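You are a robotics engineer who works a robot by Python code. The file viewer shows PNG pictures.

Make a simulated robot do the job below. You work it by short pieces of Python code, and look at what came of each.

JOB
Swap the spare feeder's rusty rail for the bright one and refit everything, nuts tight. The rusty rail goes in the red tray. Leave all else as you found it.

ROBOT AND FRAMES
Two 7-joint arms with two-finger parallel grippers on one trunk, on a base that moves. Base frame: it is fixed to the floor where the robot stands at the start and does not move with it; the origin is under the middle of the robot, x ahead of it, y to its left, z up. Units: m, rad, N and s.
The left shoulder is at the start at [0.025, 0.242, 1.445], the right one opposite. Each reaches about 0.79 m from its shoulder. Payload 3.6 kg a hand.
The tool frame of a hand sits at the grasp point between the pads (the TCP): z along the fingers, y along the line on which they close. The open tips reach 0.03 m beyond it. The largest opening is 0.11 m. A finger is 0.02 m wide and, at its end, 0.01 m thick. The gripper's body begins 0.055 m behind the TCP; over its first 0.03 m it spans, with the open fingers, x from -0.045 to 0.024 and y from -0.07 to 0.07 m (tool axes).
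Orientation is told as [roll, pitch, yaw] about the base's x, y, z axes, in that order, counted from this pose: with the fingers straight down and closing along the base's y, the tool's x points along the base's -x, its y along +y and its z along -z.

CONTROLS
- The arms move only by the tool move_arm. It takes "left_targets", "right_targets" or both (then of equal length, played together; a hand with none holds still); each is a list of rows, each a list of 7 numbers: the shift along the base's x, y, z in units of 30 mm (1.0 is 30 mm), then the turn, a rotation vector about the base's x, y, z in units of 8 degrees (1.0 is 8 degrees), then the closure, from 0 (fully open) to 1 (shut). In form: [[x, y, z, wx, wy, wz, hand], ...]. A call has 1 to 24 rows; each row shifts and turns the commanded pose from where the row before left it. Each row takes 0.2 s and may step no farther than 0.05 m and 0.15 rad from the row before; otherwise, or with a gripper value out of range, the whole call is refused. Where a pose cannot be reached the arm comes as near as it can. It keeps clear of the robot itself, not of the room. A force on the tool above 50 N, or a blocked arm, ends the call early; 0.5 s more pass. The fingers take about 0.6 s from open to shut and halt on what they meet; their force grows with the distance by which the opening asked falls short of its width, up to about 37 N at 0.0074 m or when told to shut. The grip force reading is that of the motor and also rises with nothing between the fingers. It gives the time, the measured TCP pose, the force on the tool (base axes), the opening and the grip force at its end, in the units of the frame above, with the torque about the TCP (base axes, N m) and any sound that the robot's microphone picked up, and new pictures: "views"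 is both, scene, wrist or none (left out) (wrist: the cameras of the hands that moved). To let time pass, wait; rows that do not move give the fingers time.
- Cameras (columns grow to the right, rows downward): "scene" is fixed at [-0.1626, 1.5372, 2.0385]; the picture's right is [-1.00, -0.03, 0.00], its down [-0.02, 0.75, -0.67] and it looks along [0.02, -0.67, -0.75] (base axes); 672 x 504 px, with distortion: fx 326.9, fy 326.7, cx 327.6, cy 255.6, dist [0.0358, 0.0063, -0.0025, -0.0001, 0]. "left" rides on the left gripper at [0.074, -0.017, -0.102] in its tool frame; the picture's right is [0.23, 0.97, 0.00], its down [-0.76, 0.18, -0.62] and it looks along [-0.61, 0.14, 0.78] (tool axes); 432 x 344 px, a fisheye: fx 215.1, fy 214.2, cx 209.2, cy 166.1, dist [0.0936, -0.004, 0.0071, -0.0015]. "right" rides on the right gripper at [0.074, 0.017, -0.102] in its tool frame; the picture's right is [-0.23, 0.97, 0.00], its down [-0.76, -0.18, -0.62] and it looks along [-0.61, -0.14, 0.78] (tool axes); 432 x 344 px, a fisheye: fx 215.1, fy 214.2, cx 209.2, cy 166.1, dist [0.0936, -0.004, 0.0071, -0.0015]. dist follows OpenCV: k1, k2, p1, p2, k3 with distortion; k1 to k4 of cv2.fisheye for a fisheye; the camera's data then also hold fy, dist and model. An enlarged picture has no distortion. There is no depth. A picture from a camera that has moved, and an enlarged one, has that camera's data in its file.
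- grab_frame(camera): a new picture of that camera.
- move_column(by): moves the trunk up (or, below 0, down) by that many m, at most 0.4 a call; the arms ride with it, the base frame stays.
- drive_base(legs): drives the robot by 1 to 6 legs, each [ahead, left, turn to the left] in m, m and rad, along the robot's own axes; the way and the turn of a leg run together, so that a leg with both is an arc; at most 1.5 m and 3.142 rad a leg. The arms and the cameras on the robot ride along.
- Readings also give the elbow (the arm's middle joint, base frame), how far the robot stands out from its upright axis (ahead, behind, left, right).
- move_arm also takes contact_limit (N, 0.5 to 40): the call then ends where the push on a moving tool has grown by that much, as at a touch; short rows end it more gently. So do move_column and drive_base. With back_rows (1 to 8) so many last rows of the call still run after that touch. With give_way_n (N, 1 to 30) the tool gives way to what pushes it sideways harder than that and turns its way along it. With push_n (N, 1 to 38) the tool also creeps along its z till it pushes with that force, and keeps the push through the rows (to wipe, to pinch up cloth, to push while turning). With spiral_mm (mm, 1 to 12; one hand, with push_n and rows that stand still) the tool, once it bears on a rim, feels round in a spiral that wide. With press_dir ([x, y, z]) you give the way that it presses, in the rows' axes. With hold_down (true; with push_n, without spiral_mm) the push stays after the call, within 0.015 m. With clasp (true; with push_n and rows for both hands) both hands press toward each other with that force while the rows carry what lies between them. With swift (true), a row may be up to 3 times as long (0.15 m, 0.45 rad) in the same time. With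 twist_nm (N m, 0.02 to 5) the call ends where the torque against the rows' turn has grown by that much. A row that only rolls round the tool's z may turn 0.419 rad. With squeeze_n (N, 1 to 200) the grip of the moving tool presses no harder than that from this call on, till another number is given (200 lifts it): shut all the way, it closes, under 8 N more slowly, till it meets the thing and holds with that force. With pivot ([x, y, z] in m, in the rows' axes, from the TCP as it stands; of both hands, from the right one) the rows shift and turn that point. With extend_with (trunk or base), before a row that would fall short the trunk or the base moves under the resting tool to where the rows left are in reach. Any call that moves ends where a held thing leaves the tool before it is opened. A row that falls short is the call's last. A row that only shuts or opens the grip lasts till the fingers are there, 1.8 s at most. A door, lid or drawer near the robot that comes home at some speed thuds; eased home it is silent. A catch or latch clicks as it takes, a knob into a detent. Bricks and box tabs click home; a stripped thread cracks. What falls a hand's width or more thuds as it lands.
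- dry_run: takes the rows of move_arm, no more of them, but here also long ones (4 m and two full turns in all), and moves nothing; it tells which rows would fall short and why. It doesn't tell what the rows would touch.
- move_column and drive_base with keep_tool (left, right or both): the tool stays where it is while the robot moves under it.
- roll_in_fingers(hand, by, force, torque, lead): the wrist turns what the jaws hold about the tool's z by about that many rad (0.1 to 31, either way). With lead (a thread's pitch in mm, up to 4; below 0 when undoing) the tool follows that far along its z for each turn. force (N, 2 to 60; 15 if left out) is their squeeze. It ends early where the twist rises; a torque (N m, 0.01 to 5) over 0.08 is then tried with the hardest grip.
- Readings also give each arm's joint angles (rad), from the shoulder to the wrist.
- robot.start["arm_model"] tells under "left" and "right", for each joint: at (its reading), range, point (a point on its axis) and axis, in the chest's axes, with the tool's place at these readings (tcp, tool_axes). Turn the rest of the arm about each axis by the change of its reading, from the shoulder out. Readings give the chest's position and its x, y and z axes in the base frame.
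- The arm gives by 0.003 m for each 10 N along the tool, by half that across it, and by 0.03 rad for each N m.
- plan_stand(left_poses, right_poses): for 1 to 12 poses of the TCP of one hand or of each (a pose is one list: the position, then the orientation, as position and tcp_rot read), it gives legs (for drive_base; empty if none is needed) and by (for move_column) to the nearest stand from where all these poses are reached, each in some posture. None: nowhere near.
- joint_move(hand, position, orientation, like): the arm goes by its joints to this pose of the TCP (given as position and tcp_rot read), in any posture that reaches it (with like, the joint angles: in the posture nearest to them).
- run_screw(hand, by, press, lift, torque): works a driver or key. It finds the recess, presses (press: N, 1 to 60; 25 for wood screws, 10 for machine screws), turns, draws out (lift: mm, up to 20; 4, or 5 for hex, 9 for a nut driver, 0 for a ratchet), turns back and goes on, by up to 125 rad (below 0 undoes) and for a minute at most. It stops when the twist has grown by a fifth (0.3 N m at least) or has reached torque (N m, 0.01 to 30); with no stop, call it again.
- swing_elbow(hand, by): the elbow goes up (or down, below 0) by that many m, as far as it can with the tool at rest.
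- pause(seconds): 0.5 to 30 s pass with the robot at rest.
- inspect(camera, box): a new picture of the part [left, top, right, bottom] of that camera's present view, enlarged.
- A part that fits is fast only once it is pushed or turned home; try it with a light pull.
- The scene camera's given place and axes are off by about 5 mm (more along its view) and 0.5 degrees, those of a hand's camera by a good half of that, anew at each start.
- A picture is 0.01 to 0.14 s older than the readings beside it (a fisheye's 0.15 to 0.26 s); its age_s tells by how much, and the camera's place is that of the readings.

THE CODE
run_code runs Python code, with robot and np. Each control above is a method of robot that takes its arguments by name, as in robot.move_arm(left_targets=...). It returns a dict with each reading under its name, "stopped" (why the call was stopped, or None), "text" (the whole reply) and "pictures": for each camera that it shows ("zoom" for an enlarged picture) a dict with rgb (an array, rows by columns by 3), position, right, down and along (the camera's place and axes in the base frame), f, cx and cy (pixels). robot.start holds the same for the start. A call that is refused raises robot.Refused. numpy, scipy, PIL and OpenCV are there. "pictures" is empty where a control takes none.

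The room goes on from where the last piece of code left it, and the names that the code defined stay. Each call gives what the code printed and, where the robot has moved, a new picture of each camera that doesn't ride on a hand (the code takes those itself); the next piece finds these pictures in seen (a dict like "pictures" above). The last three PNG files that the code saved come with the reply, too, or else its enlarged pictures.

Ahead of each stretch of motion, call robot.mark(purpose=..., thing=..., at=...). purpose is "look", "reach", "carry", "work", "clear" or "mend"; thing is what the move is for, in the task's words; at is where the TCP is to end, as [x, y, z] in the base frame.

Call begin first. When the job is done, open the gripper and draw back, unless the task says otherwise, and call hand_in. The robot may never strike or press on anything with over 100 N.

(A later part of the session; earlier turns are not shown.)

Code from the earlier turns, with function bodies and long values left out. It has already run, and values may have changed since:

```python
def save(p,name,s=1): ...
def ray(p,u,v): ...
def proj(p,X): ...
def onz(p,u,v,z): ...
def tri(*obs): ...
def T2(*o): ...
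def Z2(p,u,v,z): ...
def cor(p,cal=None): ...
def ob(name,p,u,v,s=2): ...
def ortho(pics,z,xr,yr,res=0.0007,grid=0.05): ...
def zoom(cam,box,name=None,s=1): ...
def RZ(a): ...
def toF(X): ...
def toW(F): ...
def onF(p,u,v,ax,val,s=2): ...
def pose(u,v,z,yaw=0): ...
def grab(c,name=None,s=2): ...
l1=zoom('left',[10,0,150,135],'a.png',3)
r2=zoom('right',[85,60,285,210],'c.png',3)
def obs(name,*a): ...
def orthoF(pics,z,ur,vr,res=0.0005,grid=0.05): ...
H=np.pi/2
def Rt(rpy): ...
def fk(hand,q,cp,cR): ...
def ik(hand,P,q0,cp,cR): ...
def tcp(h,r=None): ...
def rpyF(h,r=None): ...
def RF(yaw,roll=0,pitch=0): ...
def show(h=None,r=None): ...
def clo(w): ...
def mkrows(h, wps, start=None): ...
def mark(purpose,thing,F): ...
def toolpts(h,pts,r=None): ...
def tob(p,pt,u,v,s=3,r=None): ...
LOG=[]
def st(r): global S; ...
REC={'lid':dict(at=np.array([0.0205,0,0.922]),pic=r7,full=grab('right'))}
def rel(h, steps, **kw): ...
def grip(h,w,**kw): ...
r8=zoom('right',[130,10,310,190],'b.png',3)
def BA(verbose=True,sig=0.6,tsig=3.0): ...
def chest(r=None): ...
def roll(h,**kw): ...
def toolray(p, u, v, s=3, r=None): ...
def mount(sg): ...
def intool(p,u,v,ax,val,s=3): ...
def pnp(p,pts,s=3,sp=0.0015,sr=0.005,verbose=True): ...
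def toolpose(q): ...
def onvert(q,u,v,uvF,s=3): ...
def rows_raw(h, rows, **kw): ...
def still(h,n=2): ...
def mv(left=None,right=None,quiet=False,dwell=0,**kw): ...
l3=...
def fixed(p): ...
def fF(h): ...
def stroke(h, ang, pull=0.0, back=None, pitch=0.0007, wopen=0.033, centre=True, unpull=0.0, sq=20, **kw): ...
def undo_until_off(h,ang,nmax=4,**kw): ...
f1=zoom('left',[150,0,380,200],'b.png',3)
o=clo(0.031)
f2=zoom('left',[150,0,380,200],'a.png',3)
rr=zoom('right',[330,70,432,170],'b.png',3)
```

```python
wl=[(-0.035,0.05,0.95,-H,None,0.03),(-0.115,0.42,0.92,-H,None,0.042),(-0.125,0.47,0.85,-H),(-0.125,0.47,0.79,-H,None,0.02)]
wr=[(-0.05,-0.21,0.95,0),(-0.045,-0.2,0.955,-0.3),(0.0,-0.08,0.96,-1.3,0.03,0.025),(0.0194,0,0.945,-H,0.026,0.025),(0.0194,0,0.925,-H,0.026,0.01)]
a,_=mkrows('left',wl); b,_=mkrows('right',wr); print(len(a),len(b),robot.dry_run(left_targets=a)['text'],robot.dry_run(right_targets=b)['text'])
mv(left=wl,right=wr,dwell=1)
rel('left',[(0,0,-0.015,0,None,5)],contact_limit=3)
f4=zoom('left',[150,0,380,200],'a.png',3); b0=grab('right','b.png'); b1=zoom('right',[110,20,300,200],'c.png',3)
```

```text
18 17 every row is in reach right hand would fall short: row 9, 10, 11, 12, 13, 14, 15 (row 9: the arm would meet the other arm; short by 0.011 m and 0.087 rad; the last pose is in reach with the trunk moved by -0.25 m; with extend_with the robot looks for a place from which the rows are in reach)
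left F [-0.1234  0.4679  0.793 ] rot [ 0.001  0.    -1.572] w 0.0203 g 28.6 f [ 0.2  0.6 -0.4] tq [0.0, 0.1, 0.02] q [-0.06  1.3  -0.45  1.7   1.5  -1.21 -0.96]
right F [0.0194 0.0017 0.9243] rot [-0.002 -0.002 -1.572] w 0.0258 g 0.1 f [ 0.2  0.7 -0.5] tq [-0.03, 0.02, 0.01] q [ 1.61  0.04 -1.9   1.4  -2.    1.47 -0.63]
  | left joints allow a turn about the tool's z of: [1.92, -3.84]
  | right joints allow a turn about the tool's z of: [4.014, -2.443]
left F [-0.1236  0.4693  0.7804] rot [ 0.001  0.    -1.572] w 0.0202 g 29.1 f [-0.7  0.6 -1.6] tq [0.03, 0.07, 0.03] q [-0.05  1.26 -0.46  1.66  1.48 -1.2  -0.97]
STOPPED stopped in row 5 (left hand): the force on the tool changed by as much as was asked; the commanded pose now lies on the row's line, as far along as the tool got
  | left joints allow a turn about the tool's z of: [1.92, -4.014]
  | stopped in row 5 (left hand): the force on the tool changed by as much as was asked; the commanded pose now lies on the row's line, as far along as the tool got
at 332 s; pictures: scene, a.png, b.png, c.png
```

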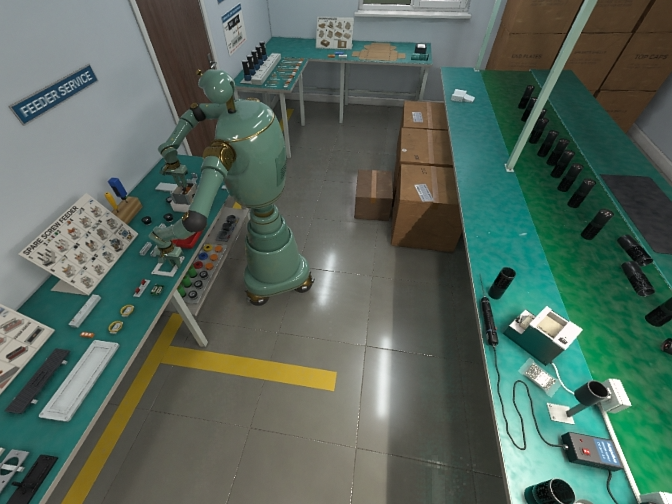

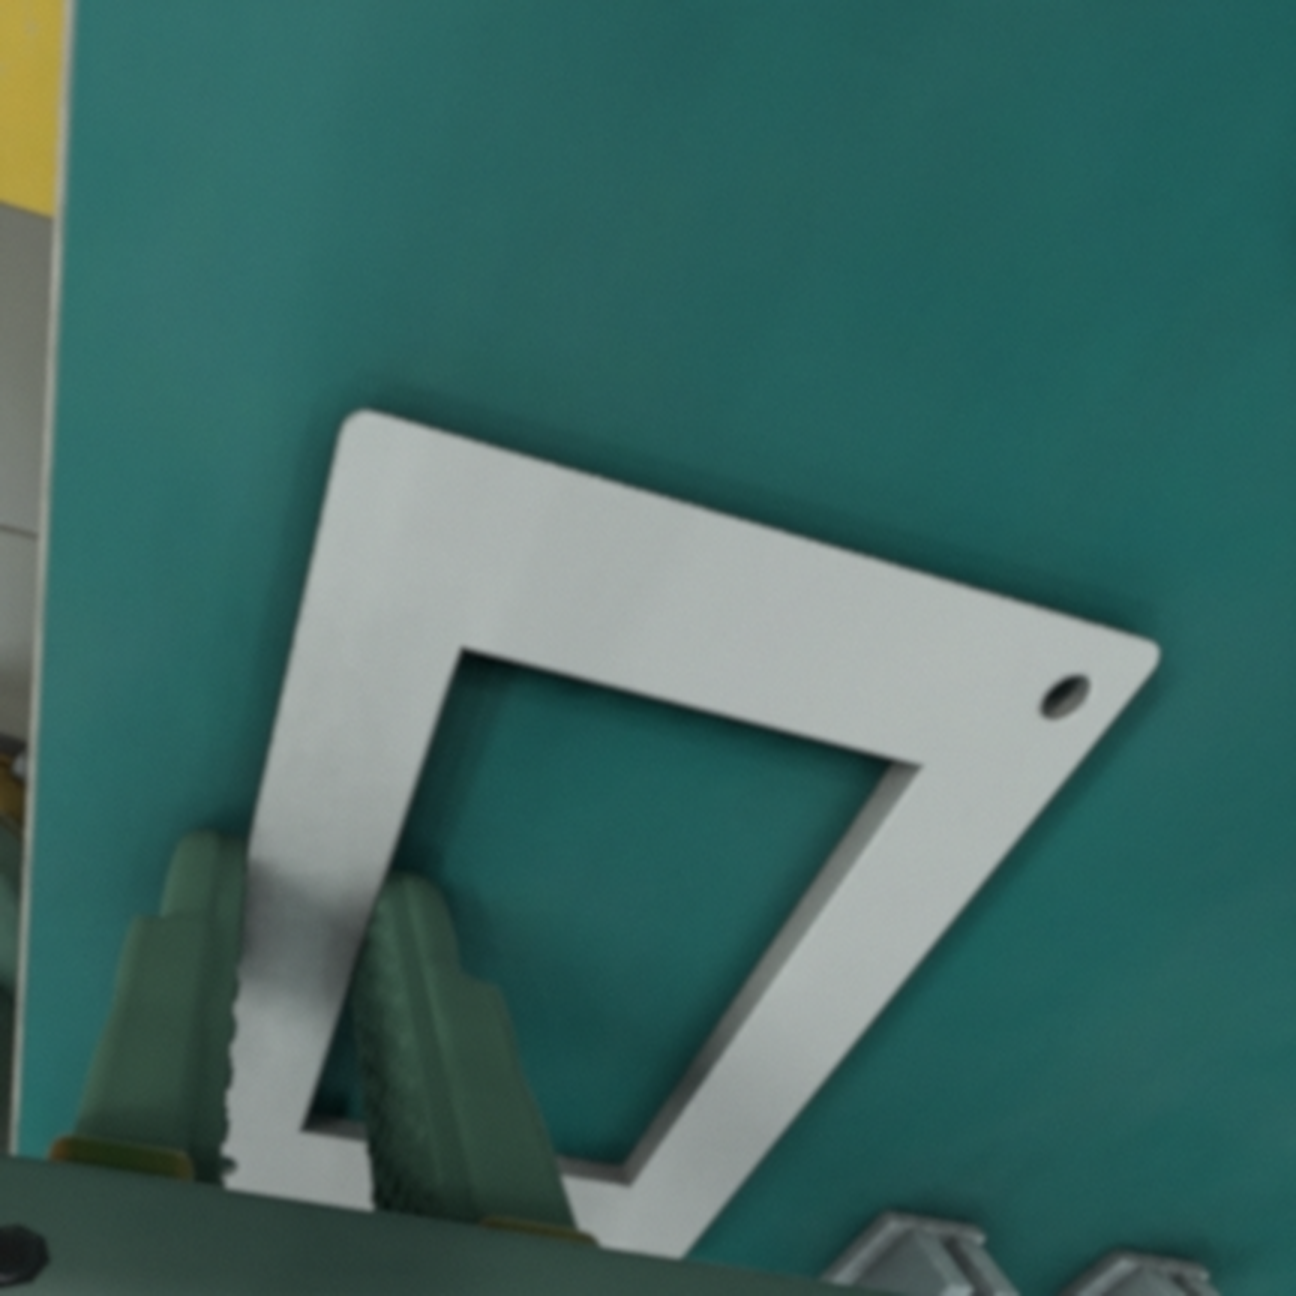

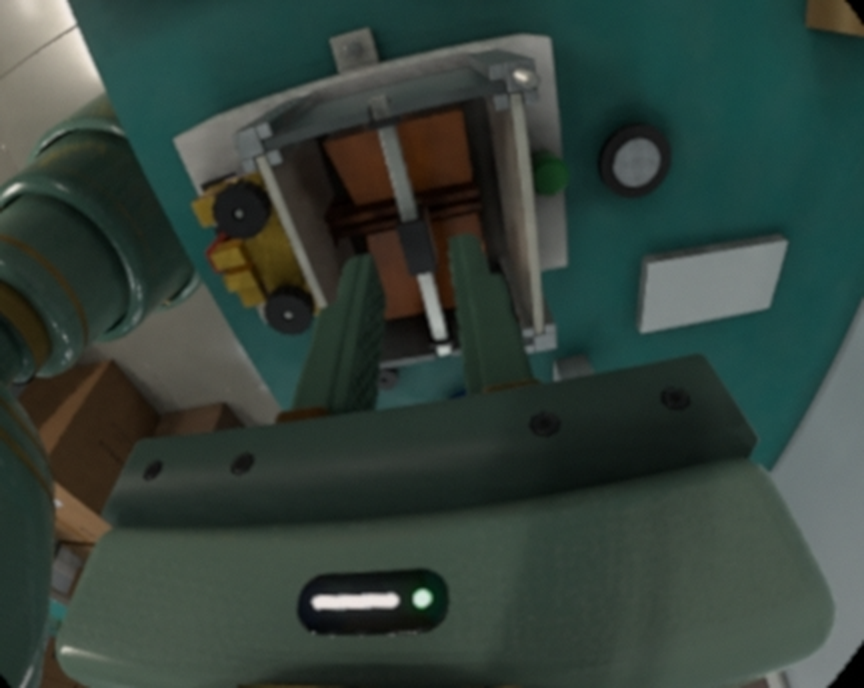

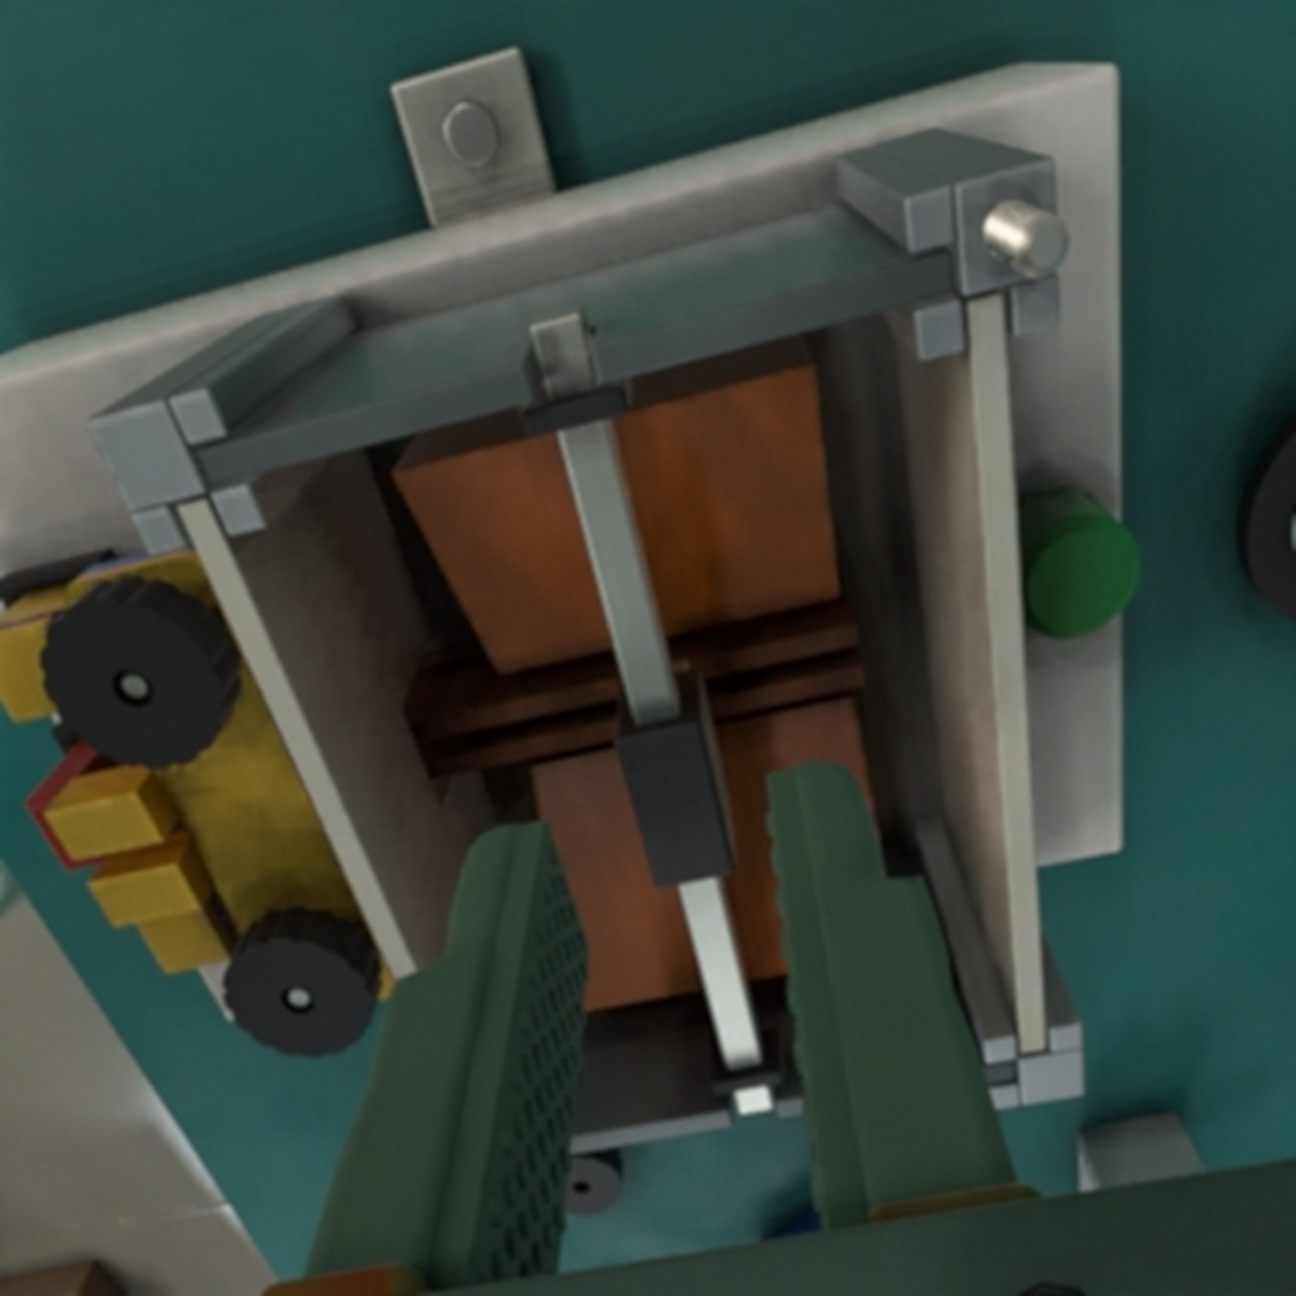

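```python
REC['frame'].update(park=np.array([-0.1236,0.4693,0.7804]),parkpic=f4)
mark('clear','frame',[-0.125,0.47,0.84])
rel('left',[(0,0,-0.0003,0,None,1)],quiet=True); grip('left',0.031)
REC['frame']['parkopen']=zoom('left',[150,0,380,200])
obs('sL',(b1,134,686)); obs('sR',(b1,298,997)); obs('tabL',(b1,471,133)); obs('btBL',(b1,1117,64)); obs('btBR',(b1,1121,850),(l3,763,1111)); obs('studB',(b1,1044,241))
obs('brFL',(b1,616,735)); obs('brBL',(b1,697,720)); obs('brBR',(b1,733,872)); obs('brFR',(b1,656,886))
obs('sR',(rr,600,339)); obs('sL',(rr,1138,217)); obs('pfR',(rr,158,440))
obs('ptBL',(b1,904,198),(rr,1081,1017)) if False else None
# forked stand: foot corners and teeth
obs('cF0',(r2,657,716),(l1,162,847)); obs('cF1',(r2,871,676),(l1,441,903))
P=BA(verbose=['sL','sR','studB','brFL','brBL','brBR','brFR','btBR','btBL','cF0','cF1'])
q=fixed(b1); print(toolpose(q))
for nm,a,z in [('postFL outer',(92,421),0.8805),('postBR outer',(1084,1091),0.8805),('fw top L a',(177,507),0.880),('fw top L b',(207,502),0.880),('fw a',(393,978),0.880),('fw b',(415,972),0.880),('slot a',(169,510),0.8805),('slot b',(210,494),0.8805),('post tip',(151,555),0.8805),('post tip2',(229,535),0.8805),
  ('shaft L',(531,324),0.873),('shaft L2',(579,313),0.873),('shaft R',(737,1114),0.873),('shaft R2',(771,1110),0.873),('notch a',(530,372),0.88),('notch b',(597,353),0.88),('bw',(968,299),0.88),('bw2',(1002,294),0.88),('side wall',(400,413),0.88),('side wall in',(405,440),0.88)]:
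    print(nm,onF(q,*a,2,z,3))
zs1=zoom('scene',[180,165,215,195],'a.png',2)
```

```text
left F [-0.1239  0.4689  0.7806] rot [ 0.001  0.    -1.572] w 0.0313 g 0.0 f [-0.5  0.6  0. ] tq [0.0, -0.01, -0.04] q [-0.04  1.26 -0.46  1.66  1.48 -1.21 -0.98]
  | left joints allow a turn about the tool's z of: [1.92, -4.014]
{'scene': array([ 0.003 , -0.0113, -0.0031,  0.0041,  0.0007, -0.0041]), 'left': array([-0.0043,  0.0014,  0.0016, -0.0013,  0.0006,  0.0049]), 'right': array([ 0.    ,  0.0029, -0.003 ,  0.0009, -0.0007, -0.0034])}
brBL [0.0251 0.0115 0.8757] sd [0.4 0.3 0.6] [0.6, 3.4, 1.7, 0.6]
brBR [ 0.0249 -0.0118  0.8761] sd [0.3 0.4 0.6] [0.4, 0.7, 0.2, 0.1]
brFL [0.014  0.0116 0.8755] sd [0.4 0.3 0.6] [1.7, 1.7, 1.0, 0.3]
brFR [ 0.0137 -0.012   0.8752] sd [0.3 0.3 0.6] [0.2, 0.3, 0.2]
btBL [0.097  0.063  0.8086] sd [0.5 0.5 0.8] [0.5, 0.3, 0.2]
btBR [ 0.0982 -0.0678  0.8032] sd [1.1 4.2 5.9] [0.2, 0.3]
cF0 [ 0.1016 -0.2834  0.7472] sd [0.9 1.4 1.5] [0.3, 0.3]
cF1 [ 0.1008 -0.1993  0.7486] sd [0.9 1.  1.4] [0.8, 0.6]
sL [-0.0526  0.0278  0.8606] sd [0.3 0.3 0.4] [0.2, 0.5, 0.6, 0.3, 0.1, 0.3, 0.4, 0.7, 0.1, 0.3, 0.3]
sR [-0.0525 -0.028   0.8605] sd [0.3 0.3 0.4] [0.2, 0.3, 0.6, 0.5, 0.1, 0.3, 0.2, 0.2, 0.2, 0.5, 0.6, 0.2, 0.4, 0.2, 0.5]
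studB [0.0671 0.0573 0.8947] sd [0.4 0.4 0.6] [0.3, 1.2, 0.2]
tool [[-1.7, 2.3], [-0.9, 1.9], [-6.5, 3.5], [4.5, -2.4], [0.8, -1.8], [4.3, -1.5], [2.6, 0.9], [-1.0, 0.4]]
pose dev [[-1.3, 2.0, -1.2, -0.4, 0.8, 1.1], [-0.5, 0.2, -0.1, -0.6, -0.4, 0.0], [0.6, -0.8, 1.4, 0.6, -0.1, -0.4], [0.4, -1.8, 0.3, -0.3, -0.7, -0.4], [-0.5, -0.8, 0.1, -0.2, -0.6, -0.2], [0.7, -0.4, -0.3, -0.2, -0.3, -0.1], [-1.6, 1.2, -0.3, 0.4, -0.4, -0.2], [0.4, -0.2, 0.8, 0.6, 0.8, -0.1], [1.0, 0.7, 0.4, 0.6, -0.1, -0.3], [-0.8, -0.5, 1.8, -0.6, 0.2, 0.5], [1.4, -2.8, -1.8, -1.5, 0.2, -0.2], [1.0, 1.0, 0.1, 0.6, -0.5, -0.1], [-2.4, 1.8, -1.1, 0.9, 1.2, -0.4], [1.4, 1.1, -1.1, -0.3, -0.6, 0.0], [0.3, -0.6, 0.3, -0.3, -0.4, 0.1]]
(array([0.0189, 0.0006, 0.9233]), array([-0.0014, -0.0037, -1.5724]))
postFL outer [-0.0313  0.0619  0.8805]
postBR outer [ 0.0713 -0.0607  0.8805]
fw top L a [-0.0267  0.0516  0.88  ]
fw top L b [-0.0231  0.0513  0.88  ]
fw a [-0.027  -0.0158  0.88  ]
fw b [-0.0235 -0.0155  0.88  ]
slot a [-0.0275  0.0516  0.8805]
slot b [-0.0222  0.0521  0.8805]
post tip [-0.0319  0.0475  0.8805]
post tip2 [-0.0221  0.0475  0.8805]
shaft L [0.017 0.059 0.873]
shaft L2 [0.0224 0.0588 0.873 ]
shaft R [ 0.016  -0.0597  0.873 ]
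shaft R2 [ 0.0217 -0.0601  0.873 ]
notch a [0.0165 0.0556 0.88  ]
notch b [0.0239 0.0557 0.88  ]
bw [0.0625 0.0518 0.88  ]
bw2 [0.066  0.0514 0.88  ]
side wall [0.0015 0.055  0.88  ]
side wall in [0.0011 0.0523 0.88  ]
at 333 s; pictures: scene, a.png
```

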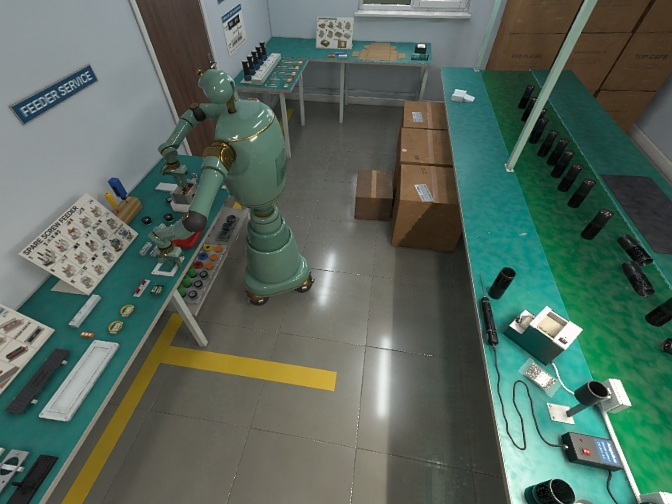

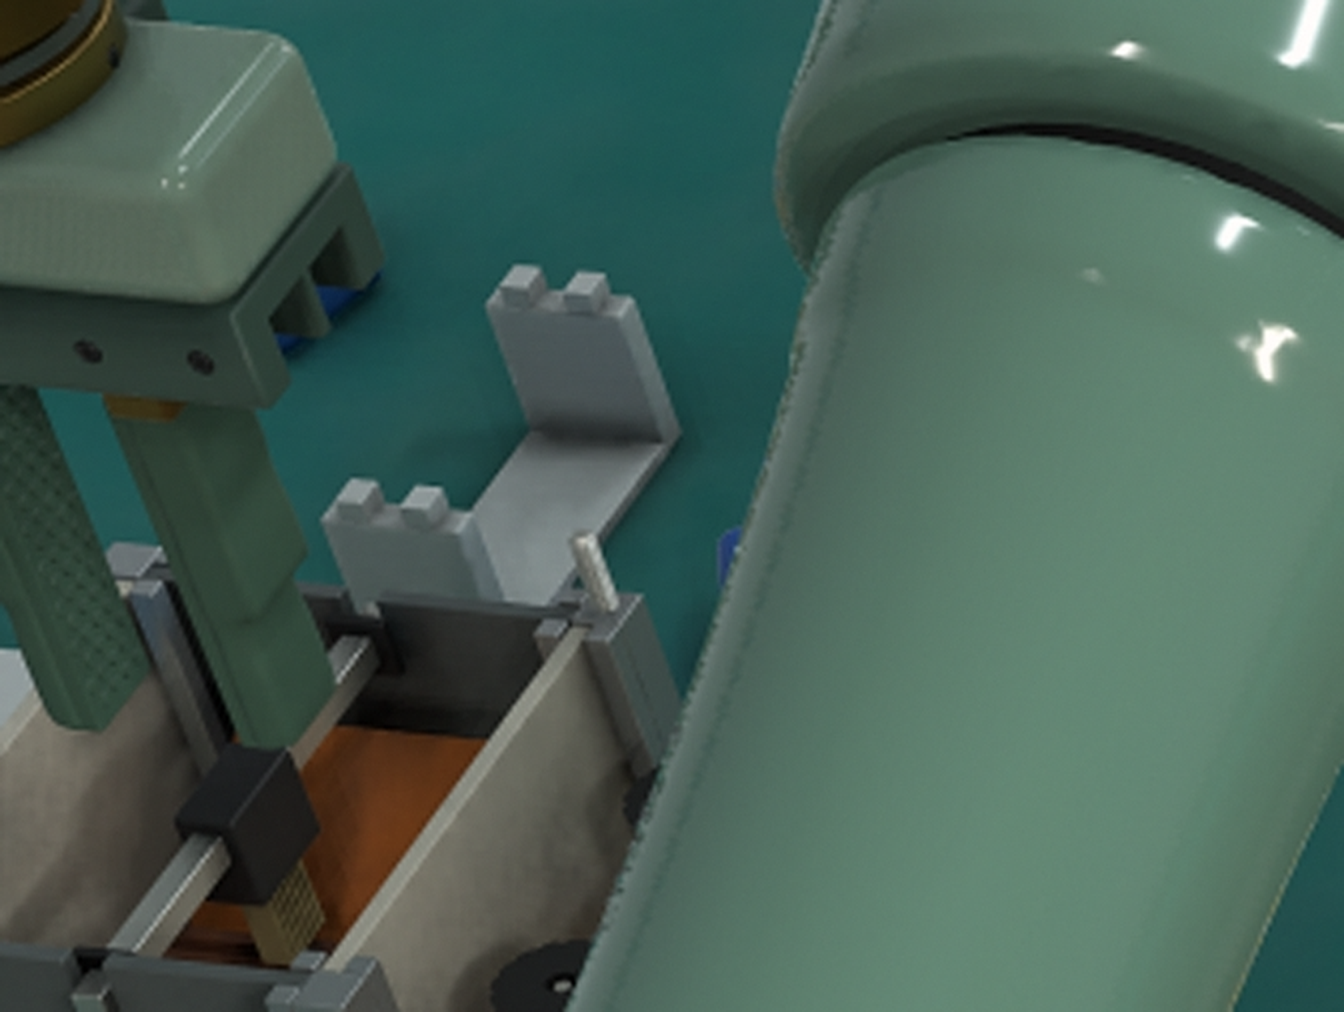

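```python
mark('reach','brush shaft',[0.0194,0,0.894])
o=clo(0.024)
rows_raw('right',[(0.0005,-0.0006,-0.012,0.001,0.003,0,o),(0,0,-0.011,0,0,0,o),(0,0,-0.0063,0,0,0,o),(0,0,0,0,0,0,o)])
b2=zoom('right',[110,20,300,200],'a.png',3)
grip('right',0,squeeze_n=20)
b3=zoom('right',[110,20,300,200],'b.png',3)
```

```text
right F [ 0.0188 -0.0014  0.8949] rot [-0.003 -0.002 -1.572] w 0.0239 g 0.0 f [ 0.4 -0.5  0. ] tq [0.03, -0.03, -0.02] q [ 1.55  0.03 -1.92  1.35 -2.02  1.42 -0.62]
  | right joints allow a turn about the tool's z of: [4.014, -2.443]
right F [ 0.0185 -0.0013  0.8951] rot [-0.005 -0.005 -1.574] w 0.0111 g 17.2 f [1.2 0.7 0.6] tq [-0.01, -0.05, 0.01] q [ 1.55  0.03 -1.92  1.36 -2.02  1.42 -0.62]
  | right joints allow a turn about the tool's z of: [4.014, -2.443]
at 336 s; pictures: scene, a.png, b.png
```

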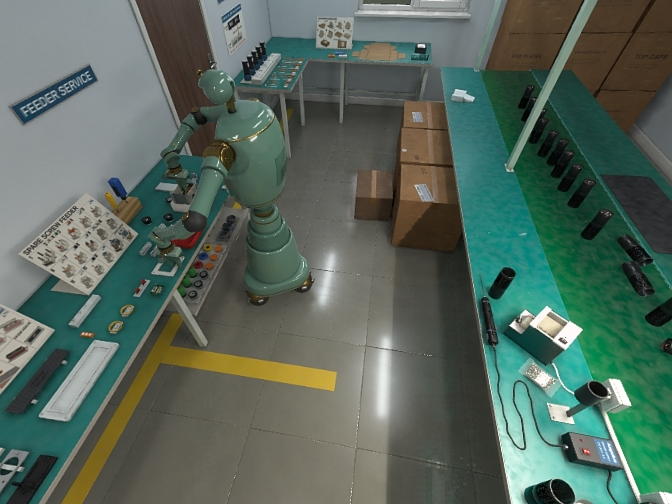

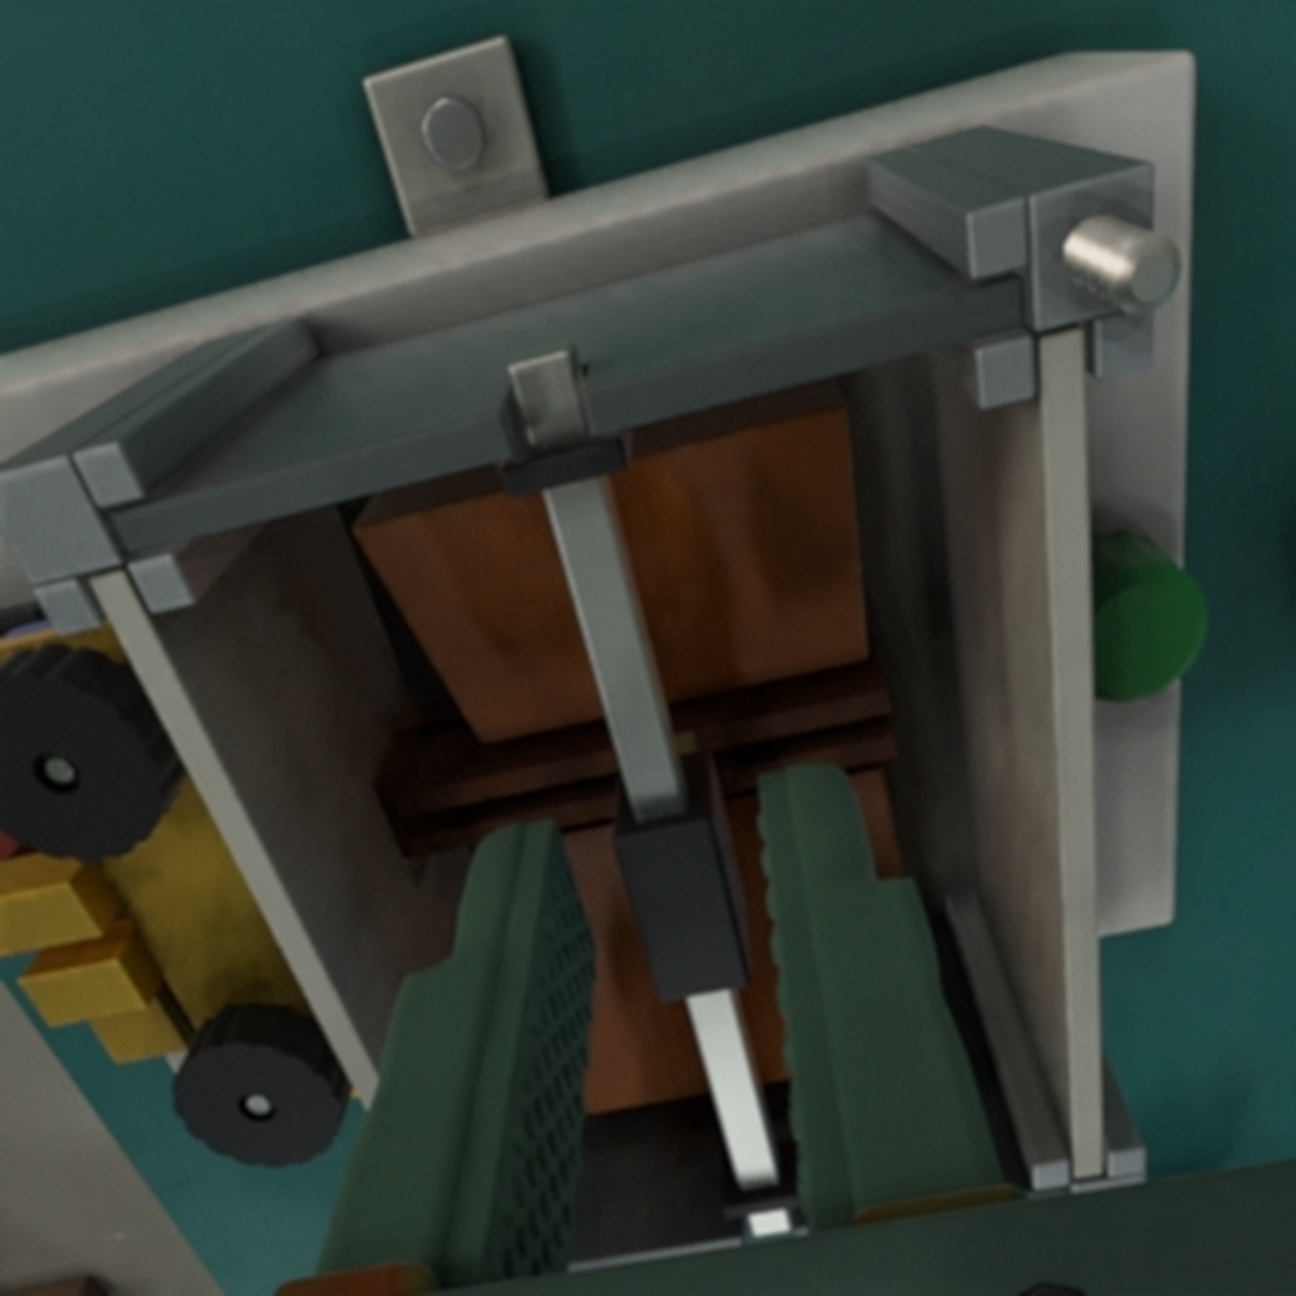

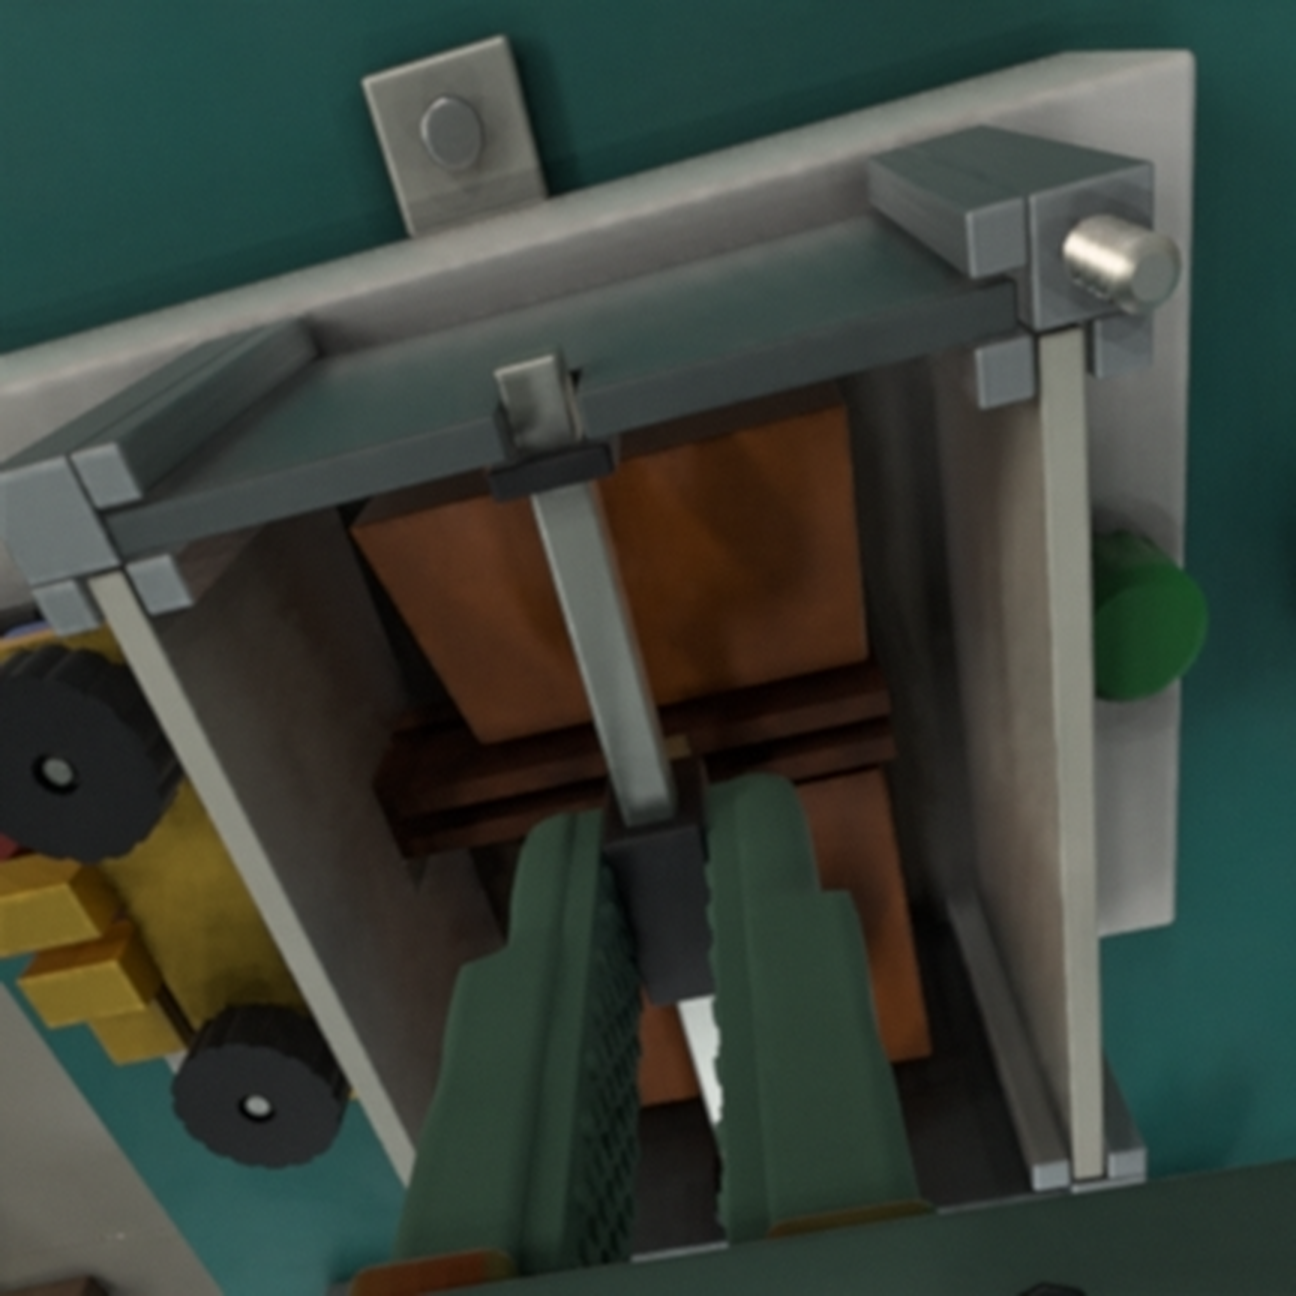

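```python
obs('tR0',(zs1,589,278),(r2,657,768)); obs('tR1',(zs1,525,272),(r2,676,822)); obs('tL0',(zs1,426,494),(r8,1192,1082),(r2,868,738)); obs('tL1',(zs1,360,487),(r8,1250,1072),(r2,877,783))
obs('studF',(zs1,582,538))
P=BA(verbose=['tR0','tR1','tL0','tL1','studF'])
REC['brush']=dict(pic=b3,S=LOG[-1])
mark('carry','brush shaft',[0.116,-0.2413,0.825])
rows_raw('right',[(0.0003,0,0.004,0,0,0,1)]+[(0,0,0.005,0,0,0,1)]*3,contact_limit=6)
b4=zoom('right',[110,20,300,200],'a.png',3)
```

```text
{'scene': array([ 0.002 , -0.0114, -0.0026,  0.0041, -0.001 , -0.0045]), 'left': array([-0.0049,  0.0017,  0.0021, -0.0014,  0.0006,  0.0046]), 'right': array([-0.0009,  0.0031, -0.0023,  0.0008, -0.0008, -0.0037])}
studF [-0.0286 -0.0572  0.8946] sd [0.4 0.4 0.5] [0.6, 0.5, 0.6]
tL0 [ 0.1062 -0.2024  0.7884] sd [0.7 0.9 1. ] [0.2, 0.2, 2.4]
tL1 [ 0.1205 -0.2024  0.7886] sd [0.7 1.  1. ] [0.2, 0.4, 1.7]
tR0 [ 0.1071 -0.2804  0.7874] sd [1.  1.5 1.3] [0.2, 6.3]
tR1 [ 0.1194 -0.2775  0.7895] sd [1.  1.4 1.3] [0.2, 2.1]
tool [[-1.5, 2.3], [-0.7, 1.8], [-6.6, 3.6], [4.7, -2.4], [0.8, -1.8], [4.5, -1.5], [2.7, 0.9], [-1.1, 0.3]]
pose dev [[-1.4, 2.2, -1.1, -0.5, 0.8, 1.2], [-0.6, 0.0, -0.1, -0.5, -0.4, 0.0], [0.5, -0.8, 1.2, 0.6, -0.1, -0.5], [0.4, -1.7, 0.6, -0.3, -0.6, -0.4], [-0.3, -1.0, -0.5, -0.2, -0.5, -0.2], [0.8, -0.6, -0.5, -0.2, -0.4, -0.0], [-1.2, 1.2, -0.5, 0.4, -0.5, -0.1], [0.5, -0.2, 0.8, 0.6, 0.9, -0.1], [0.9, 0.7, 0.3, 0.6, -0.1, -0.3], [-0.7, -0.4, 1.9, -0.6, 0.2, 0.5], [1.4, -2.8, -1.8, -1.5, 0.2, -0.1], [1.0, 1.1, 0.1, 0.6, -0.6, -0.1], [-2.5, 1.8, -1.0, 0.9, 1.2, -0.4], [0.3, 1.3, 0.1, -0.5, -0.6, -0.2], [0.4, -0.7, 0.4, -0.2, -0.3, 0.1]]
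right F [0.0191 0.001  0.9137] rot [-0.006 -0.005 -1.574] w 0.0111 g 18.0 f [ 0.  -0.3 -0.4] tq [0.02, 0.03, 0.0] q [ 1.59  0.04 -1.91  1.38 -2.    1.45 -0.63]
  | right joints allow a turn about the tool's z of: [4.014, -2.443]
at 337 s; pictures: scene, a.png
```

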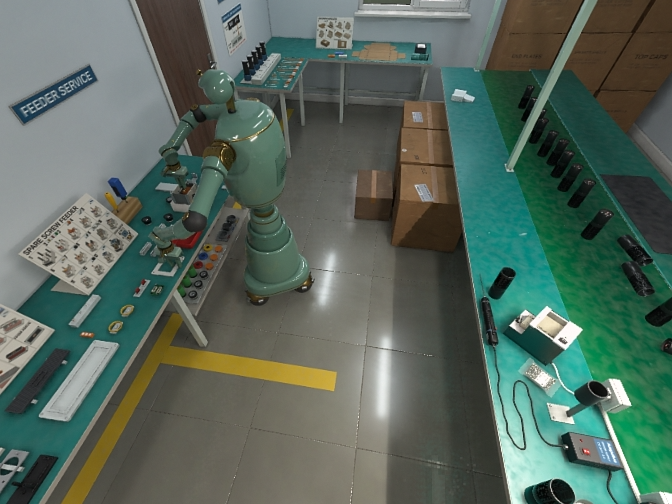

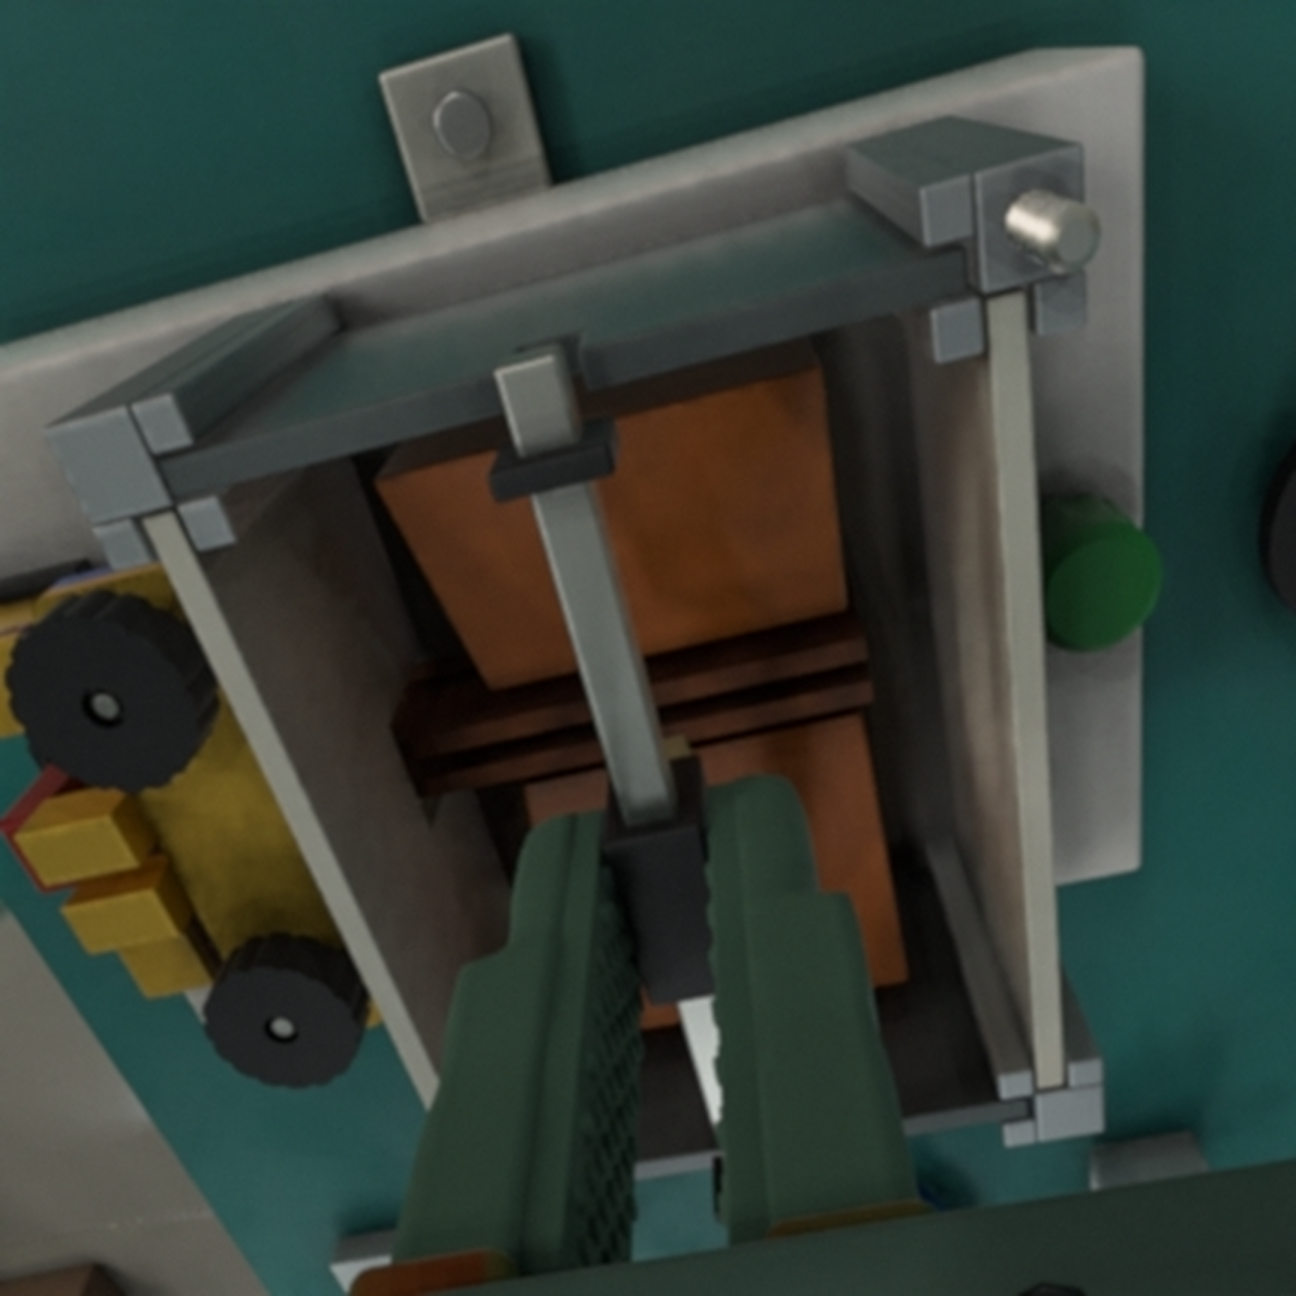

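```python
wr=[(0.0194,0,0.965,-H,None,0.03),(0.09,-0.17,0.96,-H),(0.1145,-0.2405,0.91,-H),(0.1145,-0.2405,0.85,-H,None,0.03),(0.1145,-0.2405,0.828,-H,None,0.011)]
wl=[(None,None,0.83,None,None,0.025),(-0.09,0.37,0.92,-H),(-0.035,0.08,0.96,-H,0.024,0.045),(-0.025,0,0.945,-H,0.02,0.03),(-0.025,0,0.925,-H,0.02,0.01)]
a,_=mkrows('left',wl); b,_=mkrows('right',wr); print(len(a),len(b),robot.dry_run(right_targets=b)['text'])
mv(left=wl,right=wr,dwell=1)
b5=zoom('right',[110,20,300,200],'a.png',3); w0=zoom('left',[120,20,310,200],'b.png',3); zs2=zoom('scene',[180,165,215,195],'c.png',2)
```

```text
18 14 every row is in reach
left F [-0.0256 -0.0004  0.9227] rot [-0.003 -0.002 -1.573] w 0.0205 g 0.1 f [-0.1  0.4  0.4] tq [-0.01, 0.03, -0.03] q [ 0.97  0.25 -1.15  1.76  1.8  -2.37  0.58]
right F [ 0.1144 -0.2426  0.8292] rot [ 0.001  0.005 -1.574] w 0.0111 g 17.8 f [-0.2 -0.  -0.6] tq [-0.01, -0.01, 0.02] q [ 1.45  0.45 -1.96  1.13 -1.89  1.22 -1.19]
  | left joints allow a turn about the tool's z of: [3.665, -2.443]
  | right joints allow a turn about the tool's z of: [4.538, -1.745]
at 341 s; pictures: scene, a.png, b.png, c.png
```

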